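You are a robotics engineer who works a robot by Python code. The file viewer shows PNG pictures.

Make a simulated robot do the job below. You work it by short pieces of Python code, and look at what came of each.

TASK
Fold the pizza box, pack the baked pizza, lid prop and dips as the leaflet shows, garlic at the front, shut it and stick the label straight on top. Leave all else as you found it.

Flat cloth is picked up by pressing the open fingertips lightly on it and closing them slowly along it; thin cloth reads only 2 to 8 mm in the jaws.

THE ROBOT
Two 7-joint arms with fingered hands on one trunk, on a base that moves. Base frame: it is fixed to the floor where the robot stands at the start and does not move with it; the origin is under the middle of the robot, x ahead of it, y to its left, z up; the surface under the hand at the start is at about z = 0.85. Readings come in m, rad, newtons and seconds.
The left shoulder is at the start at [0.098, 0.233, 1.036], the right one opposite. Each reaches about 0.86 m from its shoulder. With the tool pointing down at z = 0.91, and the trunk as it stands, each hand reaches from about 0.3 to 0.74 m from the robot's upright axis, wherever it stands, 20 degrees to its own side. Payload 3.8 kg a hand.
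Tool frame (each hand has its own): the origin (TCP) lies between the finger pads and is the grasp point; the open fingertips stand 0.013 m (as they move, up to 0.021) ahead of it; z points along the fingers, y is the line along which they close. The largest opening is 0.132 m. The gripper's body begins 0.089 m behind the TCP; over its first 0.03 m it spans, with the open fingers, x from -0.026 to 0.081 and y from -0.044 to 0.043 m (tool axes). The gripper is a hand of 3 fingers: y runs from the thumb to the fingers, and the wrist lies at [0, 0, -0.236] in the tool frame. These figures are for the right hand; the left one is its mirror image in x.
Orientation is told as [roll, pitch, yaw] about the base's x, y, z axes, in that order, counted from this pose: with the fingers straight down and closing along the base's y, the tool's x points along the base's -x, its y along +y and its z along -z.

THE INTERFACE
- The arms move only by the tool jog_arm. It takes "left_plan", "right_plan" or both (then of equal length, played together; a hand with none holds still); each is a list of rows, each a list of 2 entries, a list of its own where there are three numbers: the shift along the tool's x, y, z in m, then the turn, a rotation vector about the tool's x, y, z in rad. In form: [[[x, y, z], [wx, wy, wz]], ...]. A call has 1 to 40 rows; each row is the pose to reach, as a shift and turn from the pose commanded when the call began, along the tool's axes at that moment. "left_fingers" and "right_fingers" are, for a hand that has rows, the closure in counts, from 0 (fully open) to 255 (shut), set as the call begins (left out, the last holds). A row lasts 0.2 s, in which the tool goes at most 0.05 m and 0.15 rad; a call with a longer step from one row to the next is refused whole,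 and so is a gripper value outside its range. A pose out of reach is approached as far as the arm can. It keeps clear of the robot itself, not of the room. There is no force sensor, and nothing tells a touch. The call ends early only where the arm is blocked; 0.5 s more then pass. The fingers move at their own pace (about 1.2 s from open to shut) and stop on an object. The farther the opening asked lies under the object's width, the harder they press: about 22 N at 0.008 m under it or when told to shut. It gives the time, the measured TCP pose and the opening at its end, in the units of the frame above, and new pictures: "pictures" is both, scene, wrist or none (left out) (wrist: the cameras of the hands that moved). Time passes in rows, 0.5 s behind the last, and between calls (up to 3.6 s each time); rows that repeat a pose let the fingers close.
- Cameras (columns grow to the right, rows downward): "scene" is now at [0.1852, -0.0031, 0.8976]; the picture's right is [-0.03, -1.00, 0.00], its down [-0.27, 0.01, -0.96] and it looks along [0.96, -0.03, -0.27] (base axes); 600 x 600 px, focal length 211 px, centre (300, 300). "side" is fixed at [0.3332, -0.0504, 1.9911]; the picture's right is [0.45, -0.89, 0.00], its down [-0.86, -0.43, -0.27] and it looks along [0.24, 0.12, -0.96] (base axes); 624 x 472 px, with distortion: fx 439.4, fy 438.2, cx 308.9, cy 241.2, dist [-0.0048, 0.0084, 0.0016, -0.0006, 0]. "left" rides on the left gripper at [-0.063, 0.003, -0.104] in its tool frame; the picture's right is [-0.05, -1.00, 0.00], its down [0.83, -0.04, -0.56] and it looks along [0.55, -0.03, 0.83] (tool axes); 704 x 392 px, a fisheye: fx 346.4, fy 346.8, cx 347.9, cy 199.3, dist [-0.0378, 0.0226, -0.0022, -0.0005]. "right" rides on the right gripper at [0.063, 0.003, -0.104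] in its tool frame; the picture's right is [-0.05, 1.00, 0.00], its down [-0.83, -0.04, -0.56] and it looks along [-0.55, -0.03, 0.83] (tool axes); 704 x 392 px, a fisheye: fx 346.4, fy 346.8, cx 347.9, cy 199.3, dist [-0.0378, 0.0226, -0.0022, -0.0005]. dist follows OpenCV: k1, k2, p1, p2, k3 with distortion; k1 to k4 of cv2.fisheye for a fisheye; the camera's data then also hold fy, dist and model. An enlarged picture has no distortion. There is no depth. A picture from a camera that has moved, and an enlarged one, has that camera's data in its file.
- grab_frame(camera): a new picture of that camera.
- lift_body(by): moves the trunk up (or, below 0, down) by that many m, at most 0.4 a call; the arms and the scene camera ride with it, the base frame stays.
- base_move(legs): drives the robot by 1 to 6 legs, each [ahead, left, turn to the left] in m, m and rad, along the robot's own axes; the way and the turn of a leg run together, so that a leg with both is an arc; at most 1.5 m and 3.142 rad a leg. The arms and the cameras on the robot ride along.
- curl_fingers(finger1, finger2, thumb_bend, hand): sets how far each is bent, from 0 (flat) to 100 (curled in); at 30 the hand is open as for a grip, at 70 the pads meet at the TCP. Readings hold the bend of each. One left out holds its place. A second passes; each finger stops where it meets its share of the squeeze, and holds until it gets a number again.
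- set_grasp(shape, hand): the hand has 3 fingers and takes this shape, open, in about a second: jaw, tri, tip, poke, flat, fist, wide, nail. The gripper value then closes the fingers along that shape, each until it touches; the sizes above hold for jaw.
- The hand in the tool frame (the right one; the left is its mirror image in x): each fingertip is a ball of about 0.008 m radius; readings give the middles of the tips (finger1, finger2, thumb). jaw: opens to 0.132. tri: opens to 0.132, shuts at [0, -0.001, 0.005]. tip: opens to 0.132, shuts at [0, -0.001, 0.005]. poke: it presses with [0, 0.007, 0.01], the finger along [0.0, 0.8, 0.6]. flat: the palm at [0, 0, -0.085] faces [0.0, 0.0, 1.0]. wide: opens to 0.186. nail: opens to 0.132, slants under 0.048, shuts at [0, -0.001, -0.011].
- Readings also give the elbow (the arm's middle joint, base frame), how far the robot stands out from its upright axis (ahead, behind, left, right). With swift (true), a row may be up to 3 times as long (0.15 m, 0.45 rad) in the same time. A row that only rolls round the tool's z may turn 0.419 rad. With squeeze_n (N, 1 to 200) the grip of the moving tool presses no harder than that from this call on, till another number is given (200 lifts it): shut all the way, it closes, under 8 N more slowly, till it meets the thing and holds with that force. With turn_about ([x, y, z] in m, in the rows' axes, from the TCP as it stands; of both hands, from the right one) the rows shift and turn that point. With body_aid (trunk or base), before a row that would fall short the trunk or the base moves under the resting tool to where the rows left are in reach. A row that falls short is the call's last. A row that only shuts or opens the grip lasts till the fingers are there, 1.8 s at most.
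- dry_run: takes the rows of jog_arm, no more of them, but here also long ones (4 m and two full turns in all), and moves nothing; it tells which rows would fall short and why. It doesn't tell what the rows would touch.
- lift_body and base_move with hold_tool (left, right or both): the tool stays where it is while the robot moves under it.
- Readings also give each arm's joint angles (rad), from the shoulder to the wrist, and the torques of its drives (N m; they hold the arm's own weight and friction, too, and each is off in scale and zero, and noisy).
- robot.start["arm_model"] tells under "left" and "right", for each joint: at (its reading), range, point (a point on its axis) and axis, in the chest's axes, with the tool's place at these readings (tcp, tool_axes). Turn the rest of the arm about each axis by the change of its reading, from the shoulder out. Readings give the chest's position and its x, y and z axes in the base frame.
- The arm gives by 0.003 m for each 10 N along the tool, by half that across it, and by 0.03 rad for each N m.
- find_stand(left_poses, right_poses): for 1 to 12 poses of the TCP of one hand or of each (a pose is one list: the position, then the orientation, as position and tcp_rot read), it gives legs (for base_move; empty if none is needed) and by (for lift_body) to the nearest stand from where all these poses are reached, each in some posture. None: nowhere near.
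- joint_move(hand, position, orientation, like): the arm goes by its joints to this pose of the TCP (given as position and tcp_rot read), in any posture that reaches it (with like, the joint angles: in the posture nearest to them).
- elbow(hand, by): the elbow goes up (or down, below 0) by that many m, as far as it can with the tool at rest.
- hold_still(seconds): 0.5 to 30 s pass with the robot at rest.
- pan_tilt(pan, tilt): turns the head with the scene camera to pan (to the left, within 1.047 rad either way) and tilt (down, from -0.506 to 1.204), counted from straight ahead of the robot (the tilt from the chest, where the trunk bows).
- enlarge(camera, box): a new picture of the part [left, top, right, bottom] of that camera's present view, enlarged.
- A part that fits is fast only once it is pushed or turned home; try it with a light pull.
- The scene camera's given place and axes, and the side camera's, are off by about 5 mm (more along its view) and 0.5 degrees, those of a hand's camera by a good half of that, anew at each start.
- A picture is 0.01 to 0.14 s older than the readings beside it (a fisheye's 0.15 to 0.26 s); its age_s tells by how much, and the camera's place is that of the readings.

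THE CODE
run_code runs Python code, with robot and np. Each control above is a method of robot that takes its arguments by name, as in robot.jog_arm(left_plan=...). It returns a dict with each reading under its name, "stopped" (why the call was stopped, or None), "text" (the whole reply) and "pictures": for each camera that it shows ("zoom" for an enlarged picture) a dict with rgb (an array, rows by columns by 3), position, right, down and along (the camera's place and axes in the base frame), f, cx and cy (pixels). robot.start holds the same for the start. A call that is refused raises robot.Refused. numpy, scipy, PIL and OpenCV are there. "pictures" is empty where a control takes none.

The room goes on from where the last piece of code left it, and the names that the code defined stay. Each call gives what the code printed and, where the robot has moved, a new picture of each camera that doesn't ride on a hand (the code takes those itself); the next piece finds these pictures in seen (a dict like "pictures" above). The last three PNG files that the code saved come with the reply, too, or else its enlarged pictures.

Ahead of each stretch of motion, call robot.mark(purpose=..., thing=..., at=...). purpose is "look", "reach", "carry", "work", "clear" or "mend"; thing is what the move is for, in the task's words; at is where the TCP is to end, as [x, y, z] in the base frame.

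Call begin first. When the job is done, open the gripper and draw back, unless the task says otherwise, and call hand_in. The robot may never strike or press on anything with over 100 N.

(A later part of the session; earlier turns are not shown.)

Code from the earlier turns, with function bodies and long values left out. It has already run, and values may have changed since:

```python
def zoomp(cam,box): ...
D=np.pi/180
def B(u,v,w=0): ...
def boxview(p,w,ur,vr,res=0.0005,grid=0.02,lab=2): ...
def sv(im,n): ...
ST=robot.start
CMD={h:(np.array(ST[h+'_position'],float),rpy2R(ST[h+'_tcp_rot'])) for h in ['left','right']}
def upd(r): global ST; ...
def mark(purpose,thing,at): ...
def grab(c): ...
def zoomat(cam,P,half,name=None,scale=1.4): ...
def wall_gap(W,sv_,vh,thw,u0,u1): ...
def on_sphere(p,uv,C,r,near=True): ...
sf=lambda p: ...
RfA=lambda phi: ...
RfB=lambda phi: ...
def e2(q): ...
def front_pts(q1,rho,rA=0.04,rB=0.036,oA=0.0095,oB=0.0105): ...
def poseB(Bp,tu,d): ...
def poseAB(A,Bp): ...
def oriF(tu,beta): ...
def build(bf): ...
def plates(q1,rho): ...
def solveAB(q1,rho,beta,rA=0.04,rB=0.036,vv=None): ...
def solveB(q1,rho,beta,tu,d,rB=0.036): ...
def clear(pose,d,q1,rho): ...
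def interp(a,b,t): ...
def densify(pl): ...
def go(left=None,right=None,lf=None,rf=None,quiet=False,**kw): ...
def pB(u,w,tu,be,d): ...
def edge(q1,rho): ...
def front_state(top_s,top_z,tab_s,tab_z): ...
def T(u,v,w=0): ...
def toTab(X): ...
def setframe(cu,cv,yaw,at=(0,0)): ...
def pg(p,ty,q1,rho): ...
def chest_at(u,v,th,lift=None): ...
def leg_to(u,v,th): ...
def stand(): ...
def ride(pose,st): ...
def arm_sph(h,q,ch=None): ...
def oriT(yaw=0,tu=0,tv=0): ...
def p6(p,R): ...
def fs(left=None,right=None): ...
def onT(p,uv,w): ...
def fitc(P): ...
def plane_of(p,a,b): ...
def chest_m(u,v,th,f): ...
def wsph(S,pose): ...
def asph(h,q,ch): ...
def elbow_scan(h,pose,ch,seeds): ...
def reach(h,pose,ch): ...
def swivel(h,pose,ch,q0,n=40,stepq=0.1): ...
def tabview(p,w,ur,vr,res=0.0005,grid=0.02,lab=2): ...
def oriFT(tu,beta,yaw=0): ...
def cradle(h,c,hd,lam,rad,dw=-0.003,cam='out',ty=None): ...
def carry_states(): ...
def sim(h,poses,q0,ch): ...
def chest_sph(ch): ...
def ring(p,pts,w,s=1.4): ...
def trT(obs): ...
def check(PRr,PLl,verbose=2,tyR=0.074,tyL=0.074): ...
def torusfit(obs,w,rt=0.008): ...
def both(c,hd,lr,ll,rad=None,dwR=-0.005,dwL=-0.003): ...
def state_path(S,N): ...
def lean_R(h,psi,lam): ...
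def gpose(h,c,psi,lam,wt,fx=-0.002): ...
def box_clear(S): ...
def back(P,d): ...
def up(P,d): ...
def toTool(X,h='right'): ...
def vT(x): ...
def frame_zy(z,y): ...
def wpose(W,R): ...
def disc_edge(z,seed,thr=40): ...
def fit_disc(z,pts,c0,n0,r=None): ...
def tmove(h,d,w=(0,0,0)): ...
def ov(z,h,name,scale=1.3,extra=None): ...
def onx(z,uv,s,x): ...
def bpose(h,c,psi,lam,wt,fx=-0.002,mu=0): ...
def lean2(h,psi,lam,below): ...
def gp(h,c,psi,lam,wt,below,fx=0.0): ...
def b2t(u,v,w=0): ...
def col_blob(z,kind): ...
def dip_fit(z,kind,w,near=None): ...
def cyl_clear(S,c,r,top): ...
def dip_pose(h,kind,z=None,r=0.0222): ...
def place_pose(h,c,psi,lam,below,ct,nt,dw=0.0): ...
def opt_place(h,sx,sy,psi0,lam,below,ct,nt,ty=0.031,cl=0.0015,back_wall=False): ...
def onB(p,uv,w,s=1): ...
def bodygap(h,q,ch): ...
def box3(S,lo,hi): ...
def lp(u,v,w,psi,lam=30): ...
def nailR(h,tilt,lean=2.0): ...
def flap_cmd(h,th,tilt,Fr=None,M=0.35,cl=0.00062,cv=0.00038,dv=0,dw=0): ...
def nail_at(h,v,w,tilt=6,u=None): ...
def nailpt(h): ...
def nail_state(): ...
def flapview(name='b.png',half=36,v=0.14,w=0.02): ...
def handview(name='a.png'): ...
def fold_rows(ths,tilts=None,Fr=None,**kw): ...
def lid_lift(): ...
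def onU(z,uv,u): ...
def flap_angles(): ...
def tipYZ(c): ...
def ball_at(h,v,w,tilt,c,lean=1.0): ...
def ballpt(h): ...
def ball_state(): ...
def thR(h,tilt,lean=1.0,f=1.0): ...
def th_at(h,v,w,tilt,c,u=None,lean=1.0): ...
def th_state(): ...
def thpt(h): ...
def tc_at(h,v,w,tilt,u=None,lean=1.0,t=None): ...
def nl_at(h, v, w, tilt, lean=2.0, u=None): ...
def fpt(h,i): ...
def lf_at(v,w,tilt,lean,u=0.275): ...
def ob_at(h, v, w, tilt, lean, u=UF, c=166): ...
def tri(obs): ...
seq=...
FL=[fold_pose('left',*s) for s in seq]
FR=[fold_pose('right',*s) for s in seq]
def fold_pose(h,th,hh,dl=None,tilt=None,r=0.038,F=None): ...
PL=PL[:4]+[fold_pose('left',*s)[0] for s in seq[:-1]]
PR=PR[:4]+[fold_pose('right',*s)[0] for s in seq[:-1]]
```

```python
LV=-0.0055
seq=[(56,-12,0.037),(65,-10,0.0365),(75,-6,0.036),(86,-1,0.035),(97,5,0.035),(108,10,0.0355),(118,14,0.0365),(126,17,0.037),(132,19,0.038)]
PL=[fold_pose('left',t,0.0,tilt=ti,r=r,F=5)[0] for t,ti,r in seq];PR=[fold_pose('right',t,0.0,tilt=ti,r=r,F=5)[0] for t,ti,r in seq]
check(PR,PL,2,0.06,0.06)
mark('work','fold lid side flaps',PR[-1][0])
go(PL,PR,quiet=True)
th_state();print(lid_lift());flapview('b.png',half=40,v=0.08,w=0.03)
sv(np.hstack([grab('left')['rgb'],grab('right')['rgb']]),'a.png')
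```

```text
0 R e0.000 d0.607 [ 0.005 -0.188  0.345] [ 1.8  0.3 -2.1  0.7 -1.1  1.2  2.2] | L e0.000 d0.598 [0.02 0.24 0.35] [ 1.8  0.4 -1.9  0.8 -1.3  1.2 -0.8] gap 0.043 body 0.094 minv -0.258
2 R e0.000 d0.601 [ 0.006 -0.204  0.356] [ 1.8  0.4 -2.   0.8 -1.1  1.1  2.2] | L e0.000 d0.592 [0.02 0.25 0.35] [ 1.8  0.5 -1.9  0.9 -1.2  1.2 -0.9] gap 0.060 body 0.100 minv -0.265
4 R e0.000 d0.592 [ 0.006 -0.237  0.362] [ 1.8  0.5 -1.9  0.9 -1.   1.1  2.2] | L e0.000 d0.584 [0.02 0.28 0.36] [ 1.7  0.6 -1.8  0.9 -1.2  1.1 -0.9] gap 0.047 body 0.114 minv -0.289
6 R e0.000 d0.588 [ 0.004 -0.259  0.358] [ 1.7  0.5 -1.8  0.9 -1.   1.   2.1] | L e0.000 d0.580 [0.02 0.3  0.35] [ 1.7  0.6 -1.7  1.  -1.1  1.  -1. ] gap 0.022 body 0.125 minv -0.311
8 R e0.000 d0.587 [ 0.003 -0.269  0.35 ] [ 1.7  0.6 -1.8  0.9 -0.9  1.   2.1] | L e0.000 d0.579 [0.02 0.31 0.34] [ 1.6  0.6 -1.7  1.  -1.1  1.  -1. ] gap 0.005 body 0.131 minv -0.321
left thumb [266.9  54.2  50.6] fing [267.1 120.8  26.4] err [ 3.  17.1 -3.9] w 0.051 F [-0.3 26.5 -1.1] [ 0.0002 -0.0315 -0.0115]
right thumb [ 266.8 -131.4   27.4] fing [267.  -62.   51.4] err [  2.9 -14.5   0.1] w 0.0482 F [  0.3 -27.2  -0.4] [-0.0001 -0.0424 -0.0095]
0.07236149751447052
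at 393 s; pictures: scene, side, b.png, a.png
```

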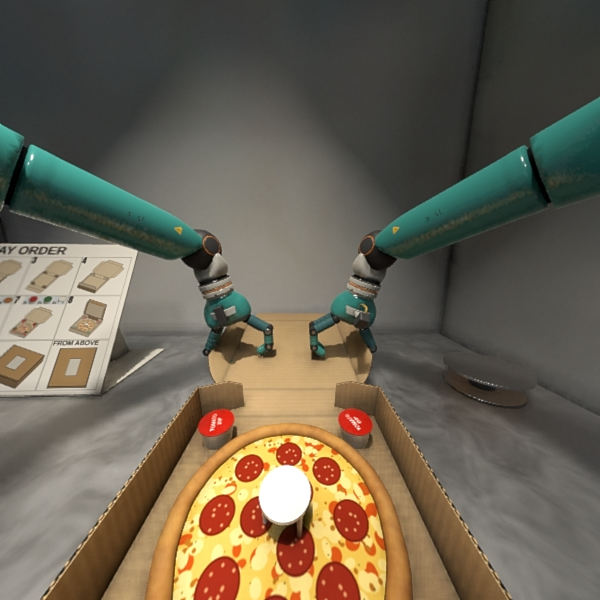

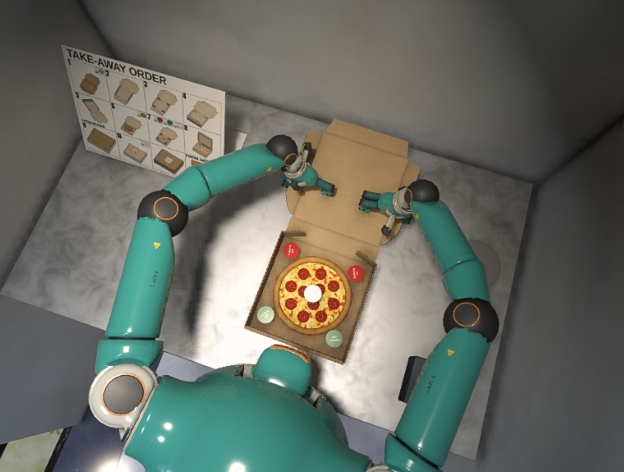

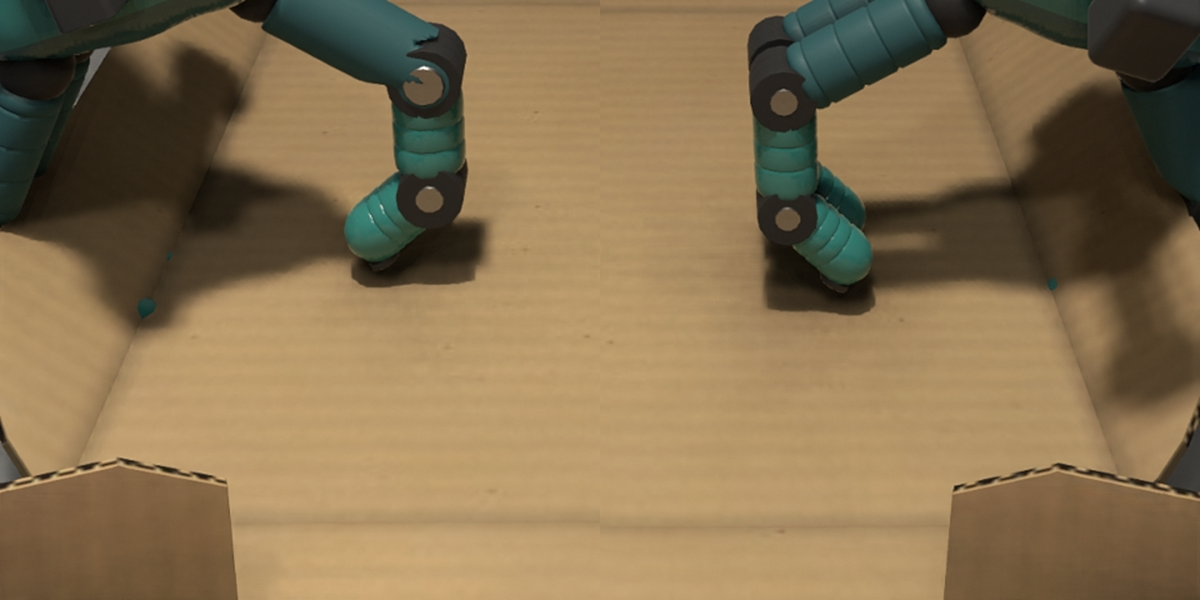

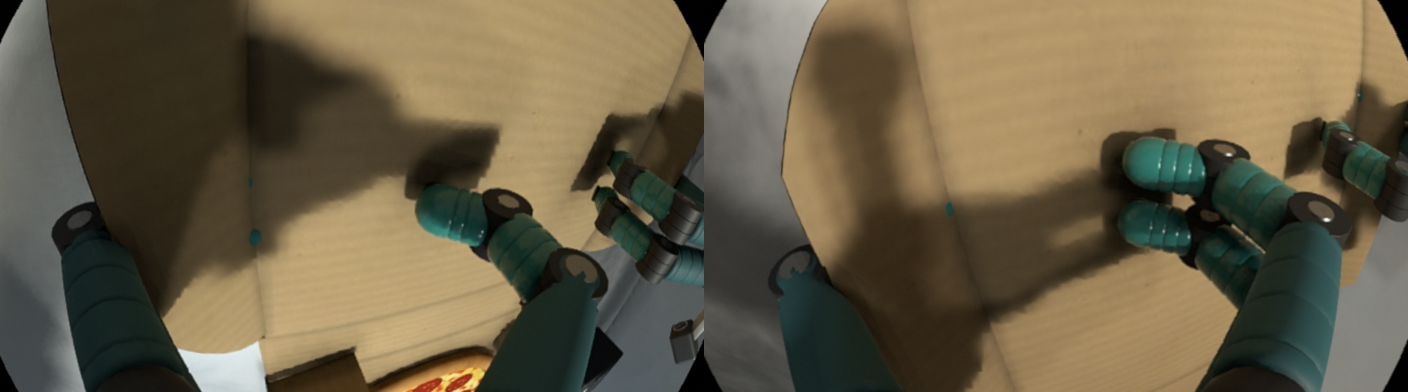

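```python
wp=[(0.112,0.035,18),(0.124,0.033,16),(0.133,0.032,13),(0.141,0.031,9),(0.147,0.031,5),(0.152,0.031,1),(0.155,0.031,-3)]
PL=[ob_at('left',v,w,t,5.5) for v,w,t in wp];PR=[ob_at('right',v,w,t,5.5) for v,w,t in wp]
mark('mend','lid side flaps',PR[-1][0])
go(PL,PR,quiet=True)
th_state();print(lid_lift());flapview('b.png',half=40,v=0.12,w=0.03)
sv(np.hstack([grab('left')['rgb'],grab('right')['rgb']]),'a.png')
```

```text
left thumb [264.1  86.5  31.4] fing [263.9 150.   28. ] err [ 0.2 -1.8 -0.4] w 0.0479 F [-0.2 -7.6  3.2] [-0.0002 -0.0307 -0.0139]
right thumb [ 265.4 -159.    29.6] fing [265.  -98.5  25.1] err [1.  1.2 0.5] w 0.0429 F [-0.4  0.8  0. ] [-0.0002 -0.0312 -0.0119]
0.011432134377437175
at 395 s; pictures: scene, side, b.png, a.png
```

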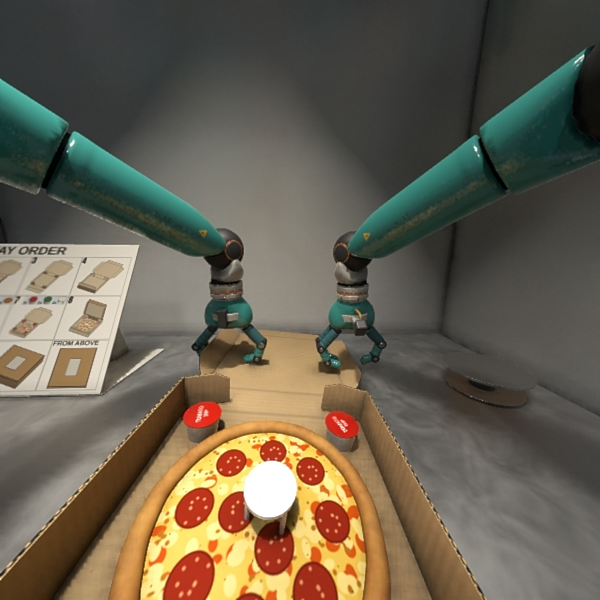

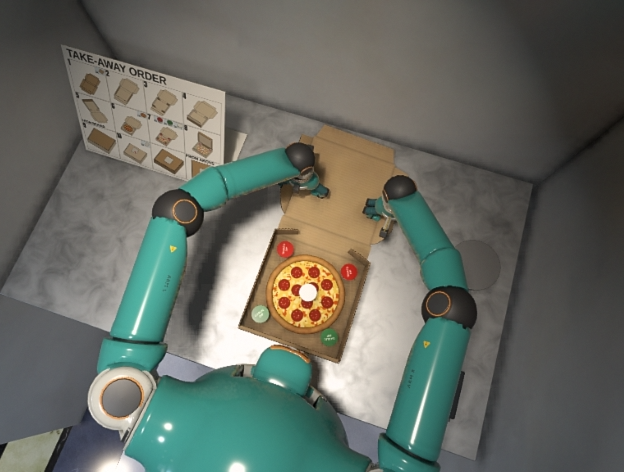

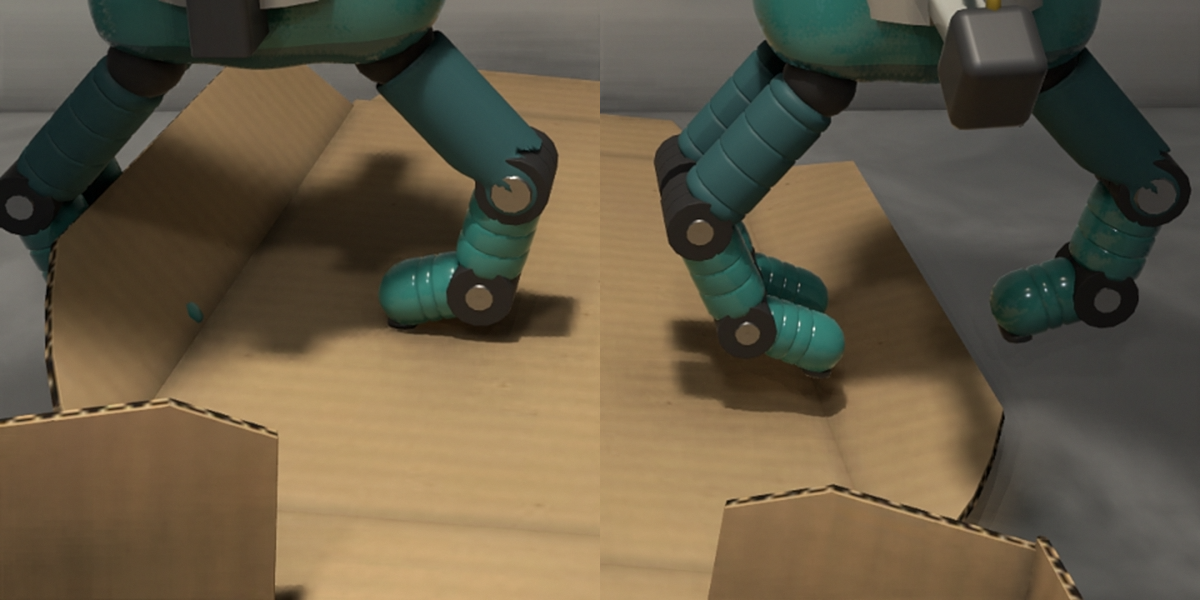

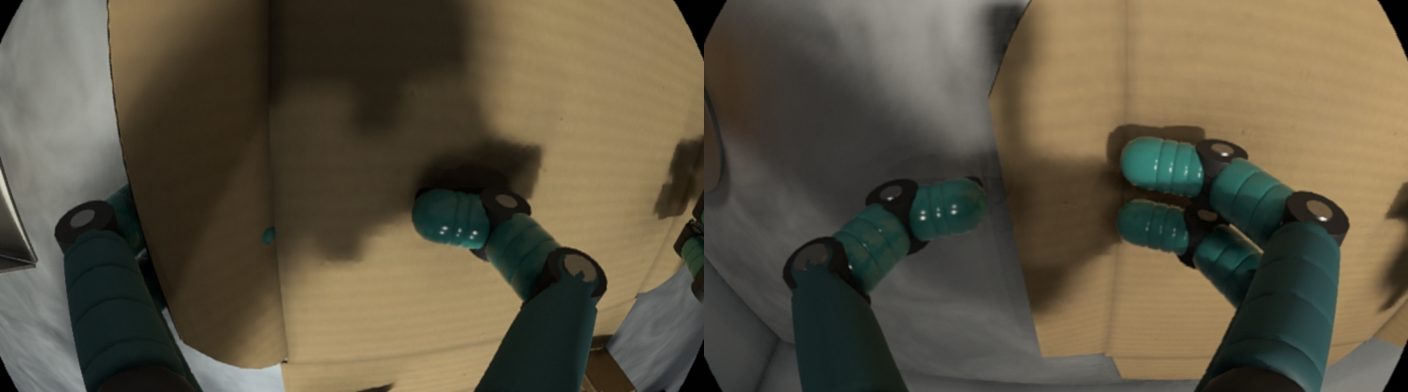

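```python
PL=[ob_at('left',v,w,t,5.5) for v,w,t in [(0.1535,0.030,1),(0.152,0.029,5),(0.151,0.028,9)]]
PR=[ob_at('right',v,w,t,5.0) for v,w,t in [(0.152,0.031,-2),(0.148,0.031,-1),(0.145,0.030,0)]]
go(PL,PR,quiet=True)
r=upd(robot.curl_fingers(finger1=57,finger2=57,hand='right'));print(r['right_fingertips'],r['right_bend'],r['stopped'])
th_state();print(lid_lift());flapview('b.png',half=40,v=0.12,w=0.03)
sv(np.hstack([grab('left')['rgb'],grab('right')['rgb']]),'a.png')
```

```text
[[0.0123, 0.0219, -0.0001], [-0.012, 0.0241, 0.0013], [-0.0004, -0.0316, -0.0117]] [63.0, 62.0, 42.0] None
left thumb [263.7  85.8  35.1] fing [264.  144.4  24.5] err [-0.1  0.7 -3.3] w 0.0423 F [ 0.3  0.8 -2.1] [ 0.0001 -0.0302 -0.012 ]
right thumb [ 265.7 -150.6   29. ] fing [266.  -96.   16.4] err [ 1.1 -0.1  0.8] w 0.0416 F [-0.3 -0.6  1.7] [-0.0004 -0.0316 -0.0117]
0.017775821147327897
at 398 s; pictures: scene, side, b.png, a.png
```

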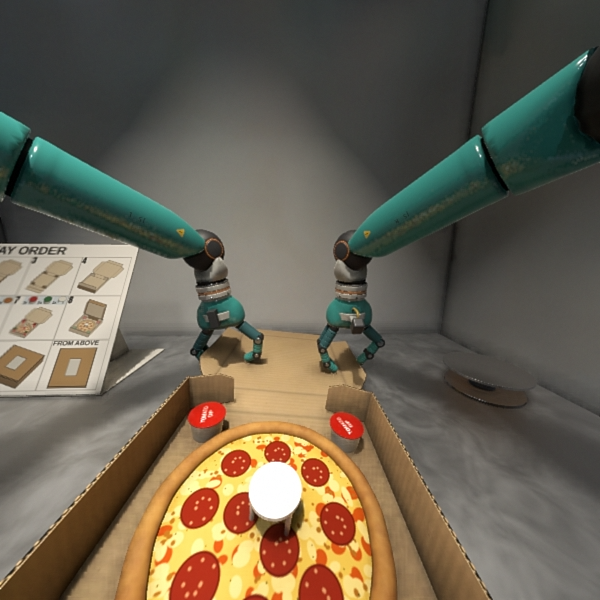

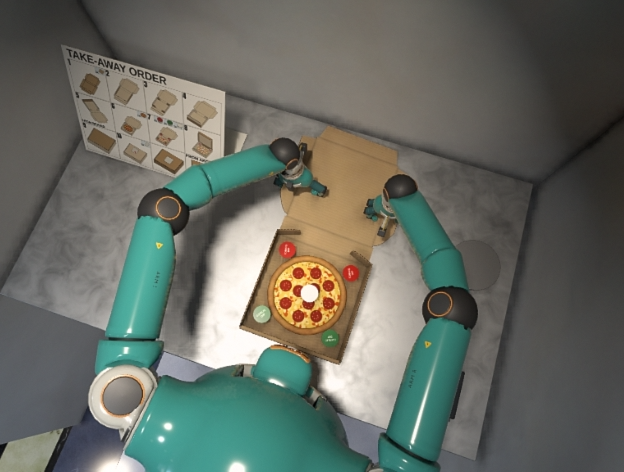

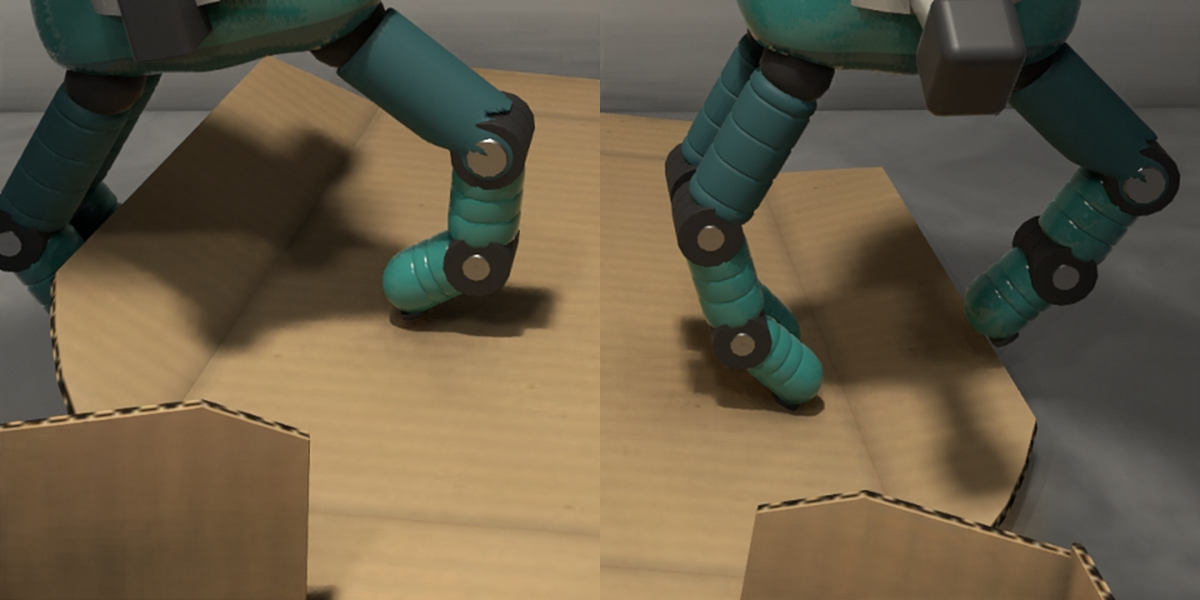

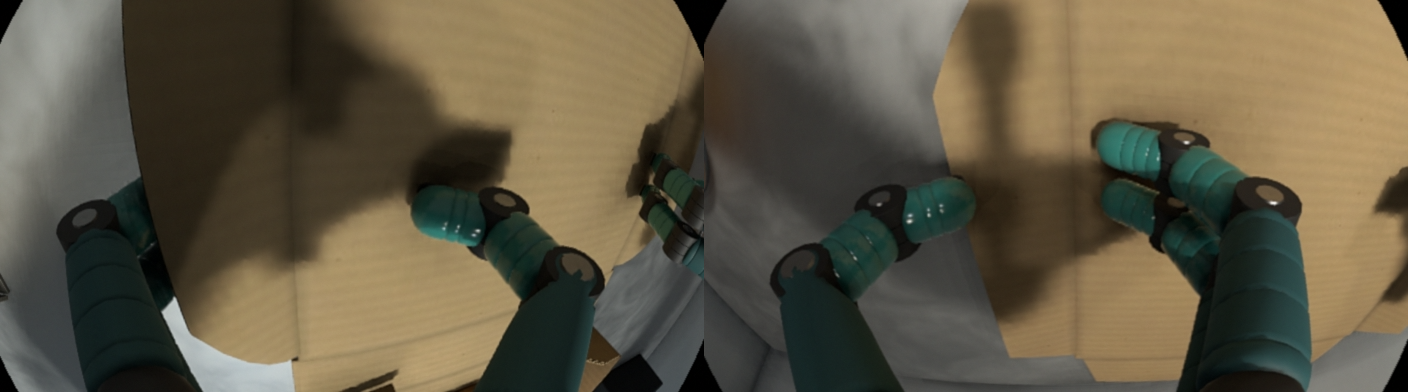

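```python
r=upd(robot.curl_fingers(finger1=56,finger2=56,hand='right'));print(r['right_fingertips'],r['right_bend'],r['stopped'])
th_state();print(lid_lift());flapview('b.png',half=40,v=0.12,w=0.03)
hl=grab('left');hr=grab('right')
sv(boxview(hr,0.002,(0.16,0.36),(-0.2,0.0),res=0.0003,grid=0.01),'a.png')
```

```text
[[0.0122, 0.0259, 0.004], [-0.0115, 0.03, 0.0047], [-0.0004, -0.0316, -0.0117]] [59.0, 57.0, 42.0] None
left thumb [263.9  85.4  35.8] fing [263.5 148.1  23.3] err [-0.1  2.  -3.6] w 0.045 F [-0.3  0.4 -3.2] [-0.0001 -0.0321 -0.0127]
right thumb [ 265.5 -149.3   32.5] fing [265.9 -89.8  16.4] err [0.9 1.3 4.5] w 0.047 F [-0.8  1.6  5.6] [-0.0004 -0.0316 -0.0117]
0.01071653848552101
at 399 s; pictures: scene, side, b.png, a.png
```

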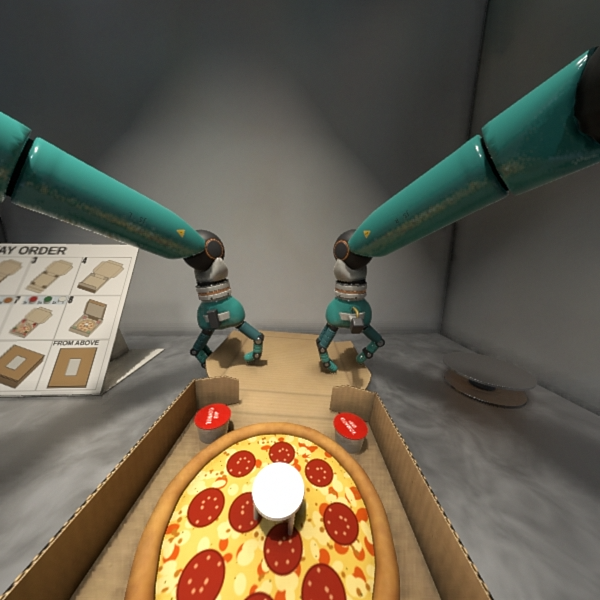

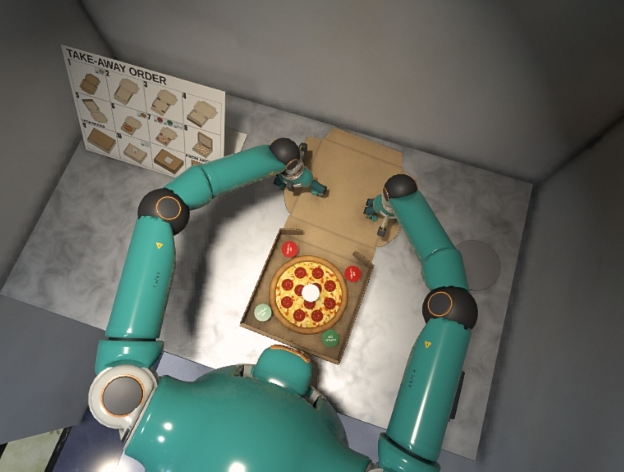

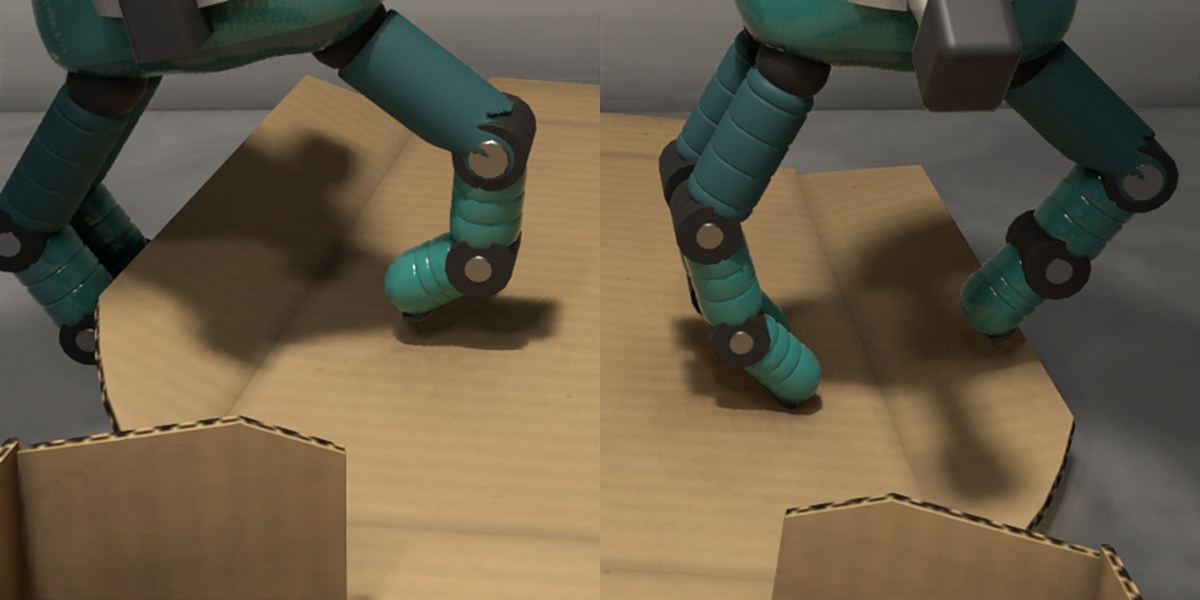

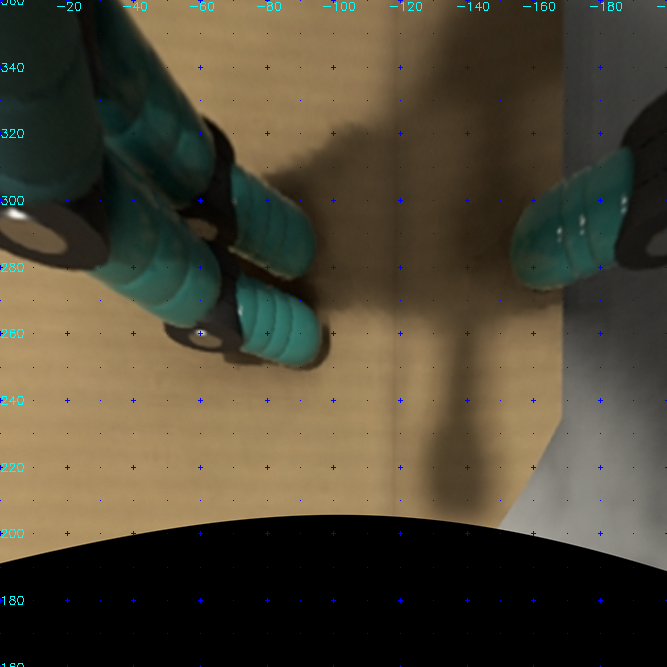

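```python
LV=0.005
def ob2(h,v,w,tilt,lean=4.5): return ob_at(h,v,w,tilt,lean)
p,R=CMD['right']
PR=[(p+np.array([0,0,-dz]),R) for dz in (0.0003,0.001,0.002,0.003,0.004)]
PL=[ob2('left',v,w,t) for v,w,t in [(0.144,0.0255,11),(0.148,0.022,13),(0.153,0.019,14.5),(0.157,0.0165,15.5),(0.160,0.015,16)]]
mark('mend','lid side flaps',PL[-1][0])
go(PL,PR,quiet=True)
r=upd(robot.curl_fingers(thumb_bend=56,hand='left'));print(r['left_fingertips'],r['left_bend'],r['stopped'])
th_state();print(lid_lift());flapview('b.png',half=40,v=0.12,w=0.03)
hl=grab('left');hr=grab('right')
sv(np.hstack([boxview(hl,0.002,(0.16,0.36),(0.0,0.2),res=0.0003,grid=0.01),boxview(hr,0.002,(0.16,0.36),(-0.2,0.0),res=0.0003,grid=0.01)]),'a.png')
```

```text
[[-0.0119, 0.0304, -0.011], [0.0124, 0.0312, -0.0108], [0.0, -0.0192, -0.007]] [60.0, 60.0, 58.0] None
left thumb [264.1 116.7  22.3] fing [263.6 165.8  12.2] err [-0.2  1.2 -2.5] w 0.037 F [-0.6  1.3 -1.2] [ 0.     -0.0192 -0.007 ]
right thumb [ 266.  -149.4   27.9] fing [266.5 -86.4  13.8] err [1.5 1.2 4.1] w 0.0508 F [-0.5  1.3  4.4] [-0.0004 -0.0316 -0.0117]
0.06705138837869296
at 402 s; pictures: scene, side, b.png, a.png
```

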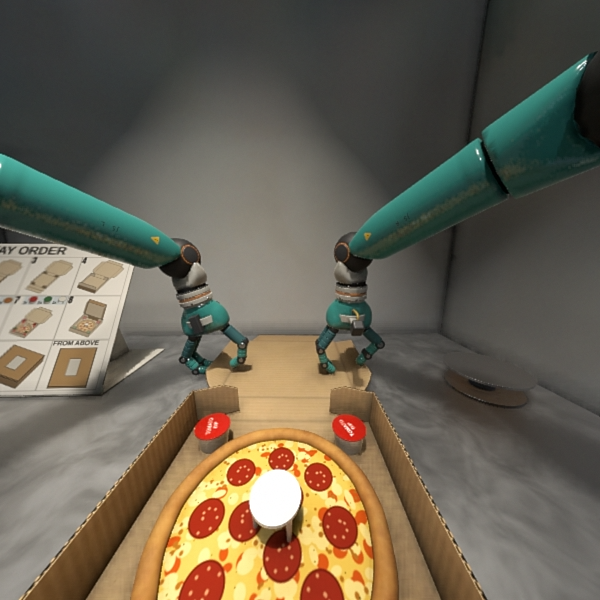

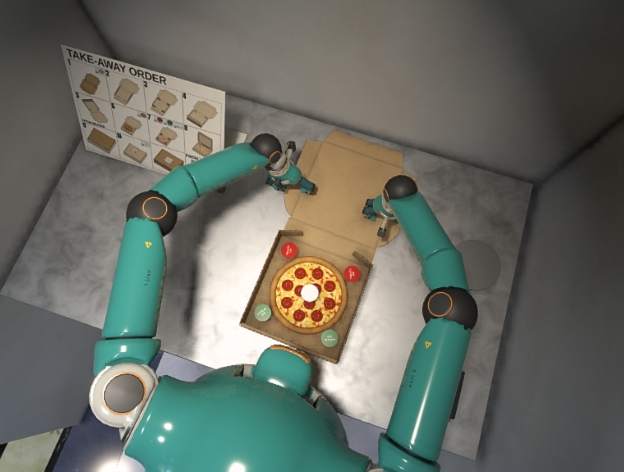

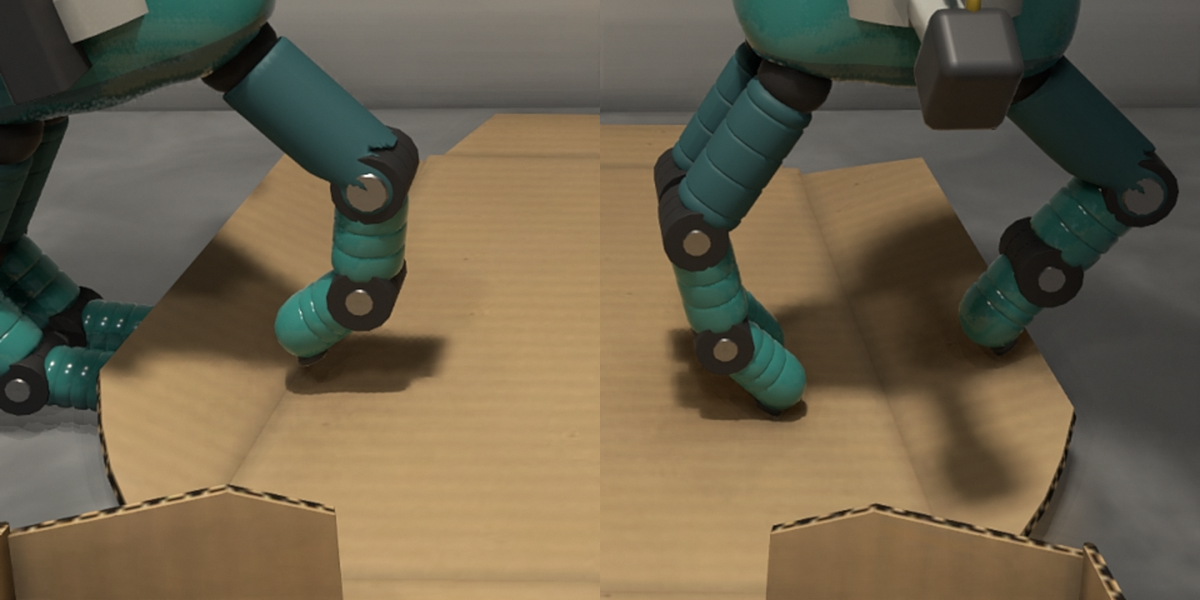

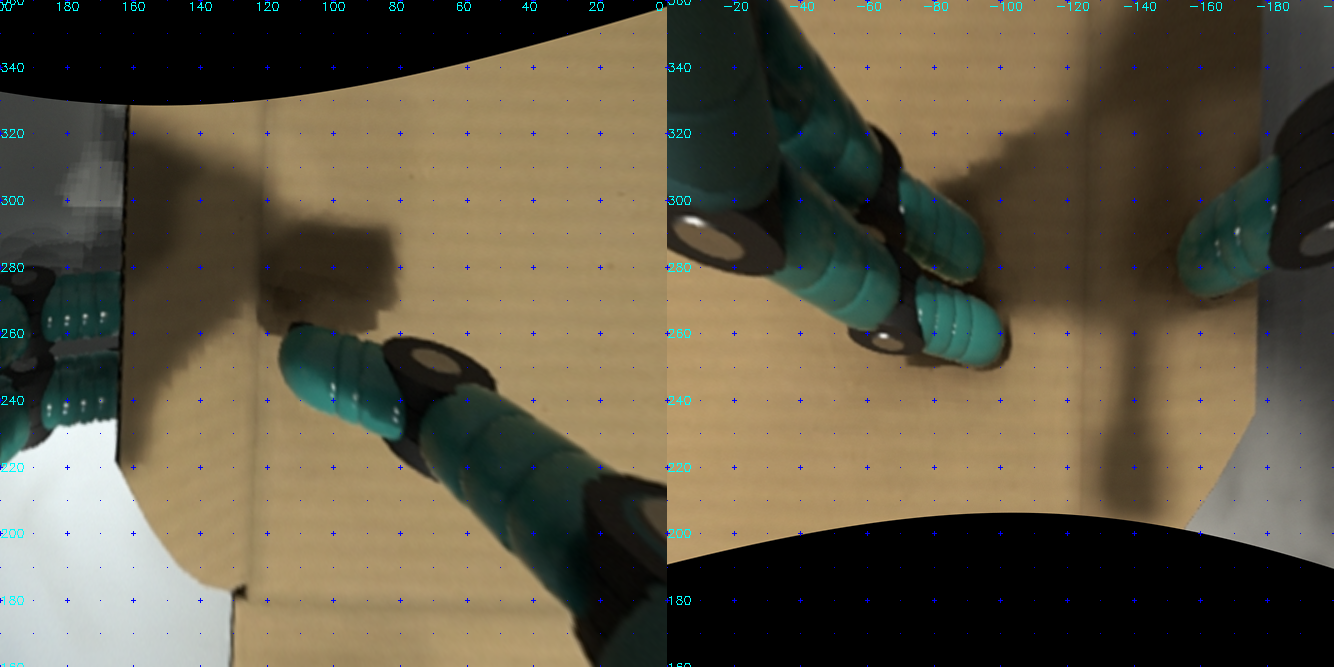

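```python
r=upd(robot.curl_fingers(thumb_bend=55,hand='left'));print(r['left_fingertips'],r['left_bend'],r['stopped'])
setframe(0.0089,0.0278,-2.85);LV=0.0
th_state();print(ST['right_fingertips'])
hl=grab('left');hr=grab('right')
sv(np.hstack([boxview(hl,0.002,(0.16,0.36),(0.0,0.2),res=0.0003,grid=0.01),boxview(hr,0.002,(0.16,0.36),(-0.2,0.0),res=0.0003,grid=0.01)]),'a.png')
s=zoomp('side',[230,100,450,380])
sv(boxview(s,0.054,(-0.16,0.2),(-0.18,0.18),res=0.0005,grid=0.02),'b.png')
```

```text
[[-0.0124, 0.031, -0.0113], [0.0124, 0.0312, -0.0108], [0.0001, -0.0223, -0.0068]] [60.0, 60.0, 57.0] None
left thumb [262. 114.  24.] fing [260.3 166.5  13.3] err [ 0.4  0.6 -1.5] w 0.0388 F [-0.1  1.6 -1.5] [ 0.0001 -0.0223 -0.0068]
right thumb [ 269.6 -148.5   28. ] fing [268.1 -84.7  12.3] err [0.9 1.1 4. ] w 0.052 F [-0.6  1.3  5.5] [-0.0004 -0.0316 -0.0117]
[[0.0123, 0.0331, 0.0024], [-0.0109, 0.0314, 0.0055], [-0.0004, -0.0316, -0.0117]]
at 403 s; pictures: scene, side, a.png, b.png
```

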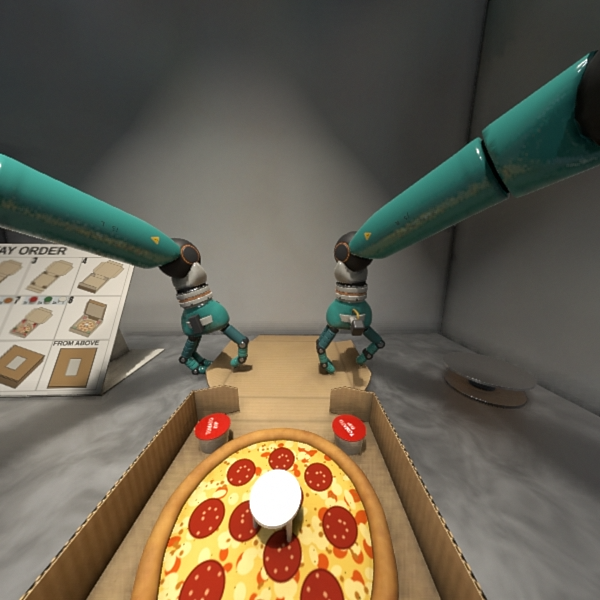

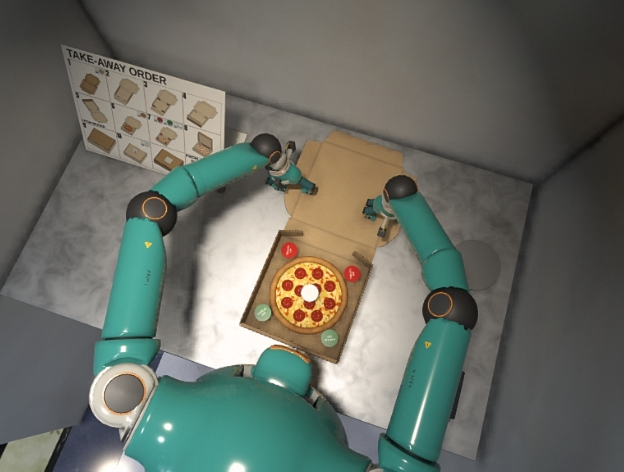

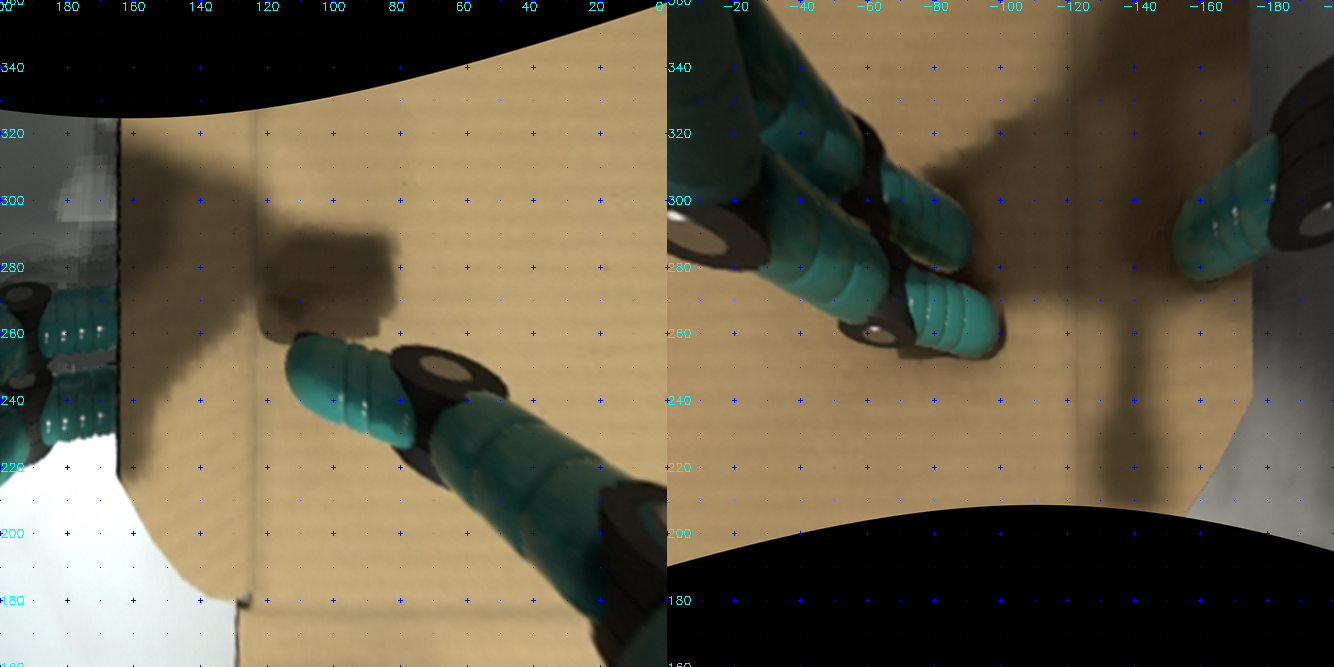

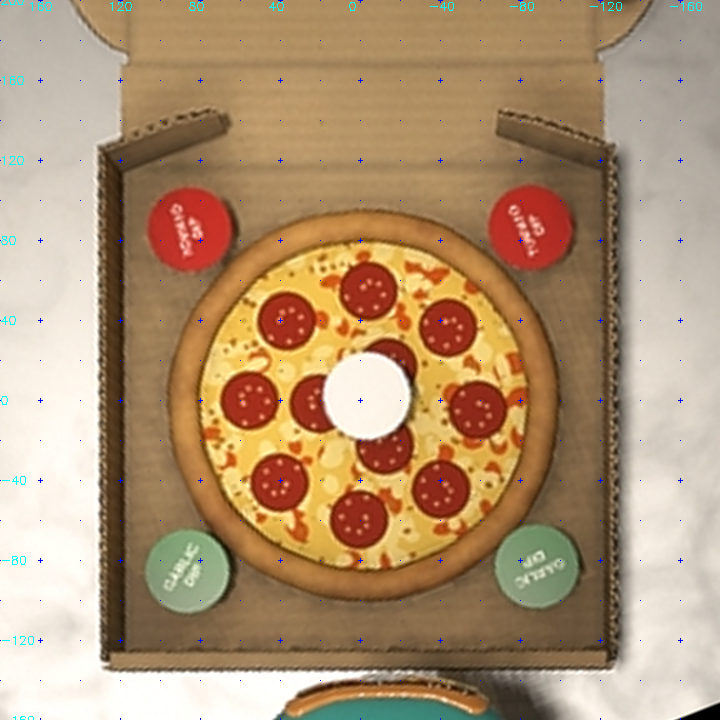

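```python
LV=0.0005
def tiltL(w,dl): return -np.degrees(np.arcsin((w-0.0108+dl-0.0044)/0.053))
def tiltR(w,dl): return -np.degrees(np.arcsin((w-0.010+dl-0.0162)/0.0636))
PR=[ob2('right',*x) for x in [(0.152,0.033,2),(0.164,0.033,5),(0.174,0.028,9),(0.177,0.020,13),(0.174,0.0145,13),(0.168,0.0145,11)]]
PL=[ob2('left',*x) for x in [(0.166,0.015,15),(0.166,0.015,12),(0.166,0.015,9),(0.166,0.015,6),(0.166,0.015,3),(0.1655,0.015,0)]]
mark('reach','lid side flaps',PR[-1][0])
go(PL,PR,quiet=True)
sw=[(0.162,0.0175,0.002),(0.157,0.021,0.003),(0.151,0.0245,0.003),(0.144,0.027,0.003),(0.136,0.028,0.003),(0.128,0.028,0.003),(0.121,0.028,0.002)]
PL=[ob2('left',v,w,tiltL(w,dl),5) for v,w,dl in sw];PR=[ob2('right',v,w,tiltR(w,dl-0.001),3) for v,w,dl in sw]
print([round(tiltL(w,dl),1) for v,w,dl in sw],[round(tiltR(w,dl-0.001),1) for v,w,dl in sw])
th_state();check(PR,PL,3,0.035,0.035);flapview('b.png',half=40,v=0.12,w=0.03)
```

```text
[-4.7, -9.6, -13.4, -16.2, -17.3, -17.3, -16.2] [7.0, 2.9, -0.3, -2.5, -3.4, -3.4, -2.5]
left thumb [265.3 116.2  10.8] fing [265.3 167.5  12.8] err [ 1.3  1.4 -2. ] w 0.0369 F [-1.6 -0.1 -0.6] [ 0.0002 -0.0202 -0.009 ]
right thumb [ 266.9 -169.4   15.3] fing [ 268.7 -102.6   13.5] err [3.1 0.6 4.4] w 0.0531 F [-1.2 -3.5  5.5] [ 0.0004 -0.0343 -0.0107]
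0 R e0.000 d0.588 [ 0.005 -0.267  0.354] [ 1.7  0.5 -1.9  0.9 -1.   1.   2.1] | L e0.000 d0.586 [0.03 0.28 0.35] [ 1.7  0.5 -1.9  0.9 -1.2  1.1 -0.9] gap 0.129 body 0.127 minv -0.319
3 R e0.000 d0.599 [ 0.009 -0.218  0.354] [ 1.8  0.4 -2.   0.8 -1.1  1.1  2.2] | L e0.000 d0.599 [0.02 0.22 0.35] [ 1.8  0.4 -2.   0.8 -1.3  1.2 -0.8] gap 0.055 body 0.103 minv -0.270
6 R e0.000 d0.605 [ 0.008 -0.198  0.347] [ 1.8  0.3 -2.   0.7 -1.   1.2  2.2] | L e0.000 d0.606 [0.02 0.2  0.34] [ 1.8  0.3 -2.   0.7 -1.3  1.3 -0.9] gap 0.010 body 0.094 minv -0.263
at 406 s; pictures: scene, side, b.png
```

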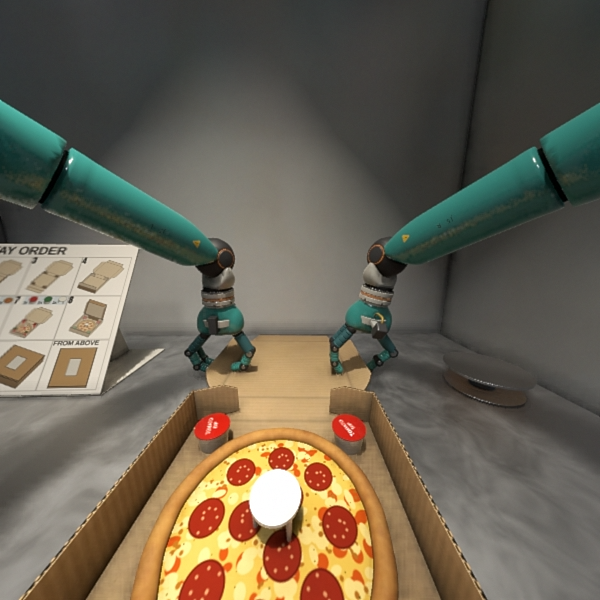

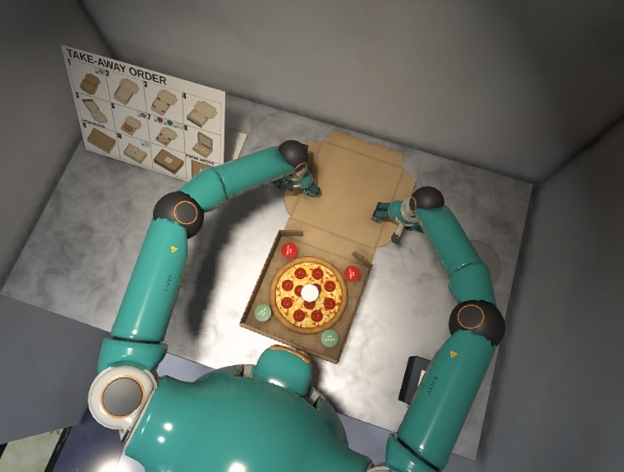

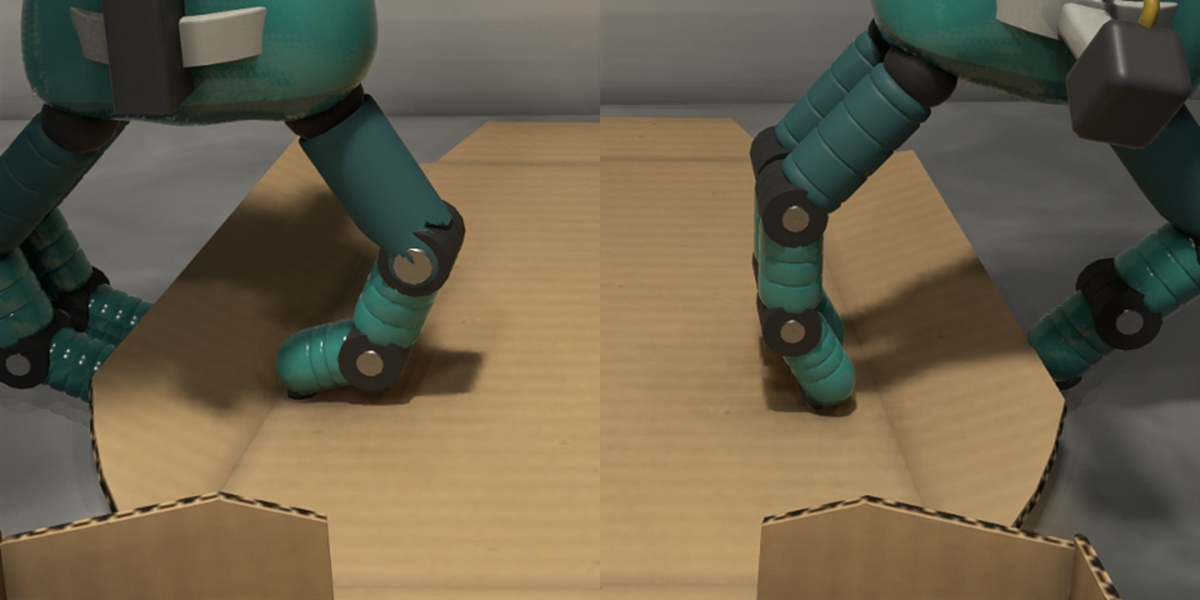

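```python
tl=[-4.7,-9.6,-13.4,-16,-17,-16.5,-15];tr=[7.5,3.5,0.3,-1.8,-2.5,-2.5,-1.5]
PL=[ob2('left',v,w,t,5) for (v,w,dl),t in zip(sw,tl)];PR=[ob2('right',v,w,t,3) for (v,w,dl),t in zip(sw,tr)]
mark('work','fold lid side flaps',PR[-1][0])
go(PL,PR,quiet=True)
th_state();flapview('b.png',half=40,v=0.10,w=0.03)
sv(np.hstack([grab('left')['rgb'],grab('right')['rgb']]),'a.png')
```

```text
left thumb [265.4  81.5  14.8] fing [266.  132.3  30.3] err [1.8 5.1 1.7] w 0.0393 F [-1.6  6.9  3.6] [ 0.0007 -0.0163 -0.0086]
right thumb [ 267.2 -139.2   30.3] fing [268.9 -66.8  13.3] err [ 3.8 -8.4  6. ] w 0.0613 F [  1.5 -15.1   9.3] [ 0.0005 -0.0419 -0.0089]
at 408 s; pictures: scene, side, b.png, a.png
```

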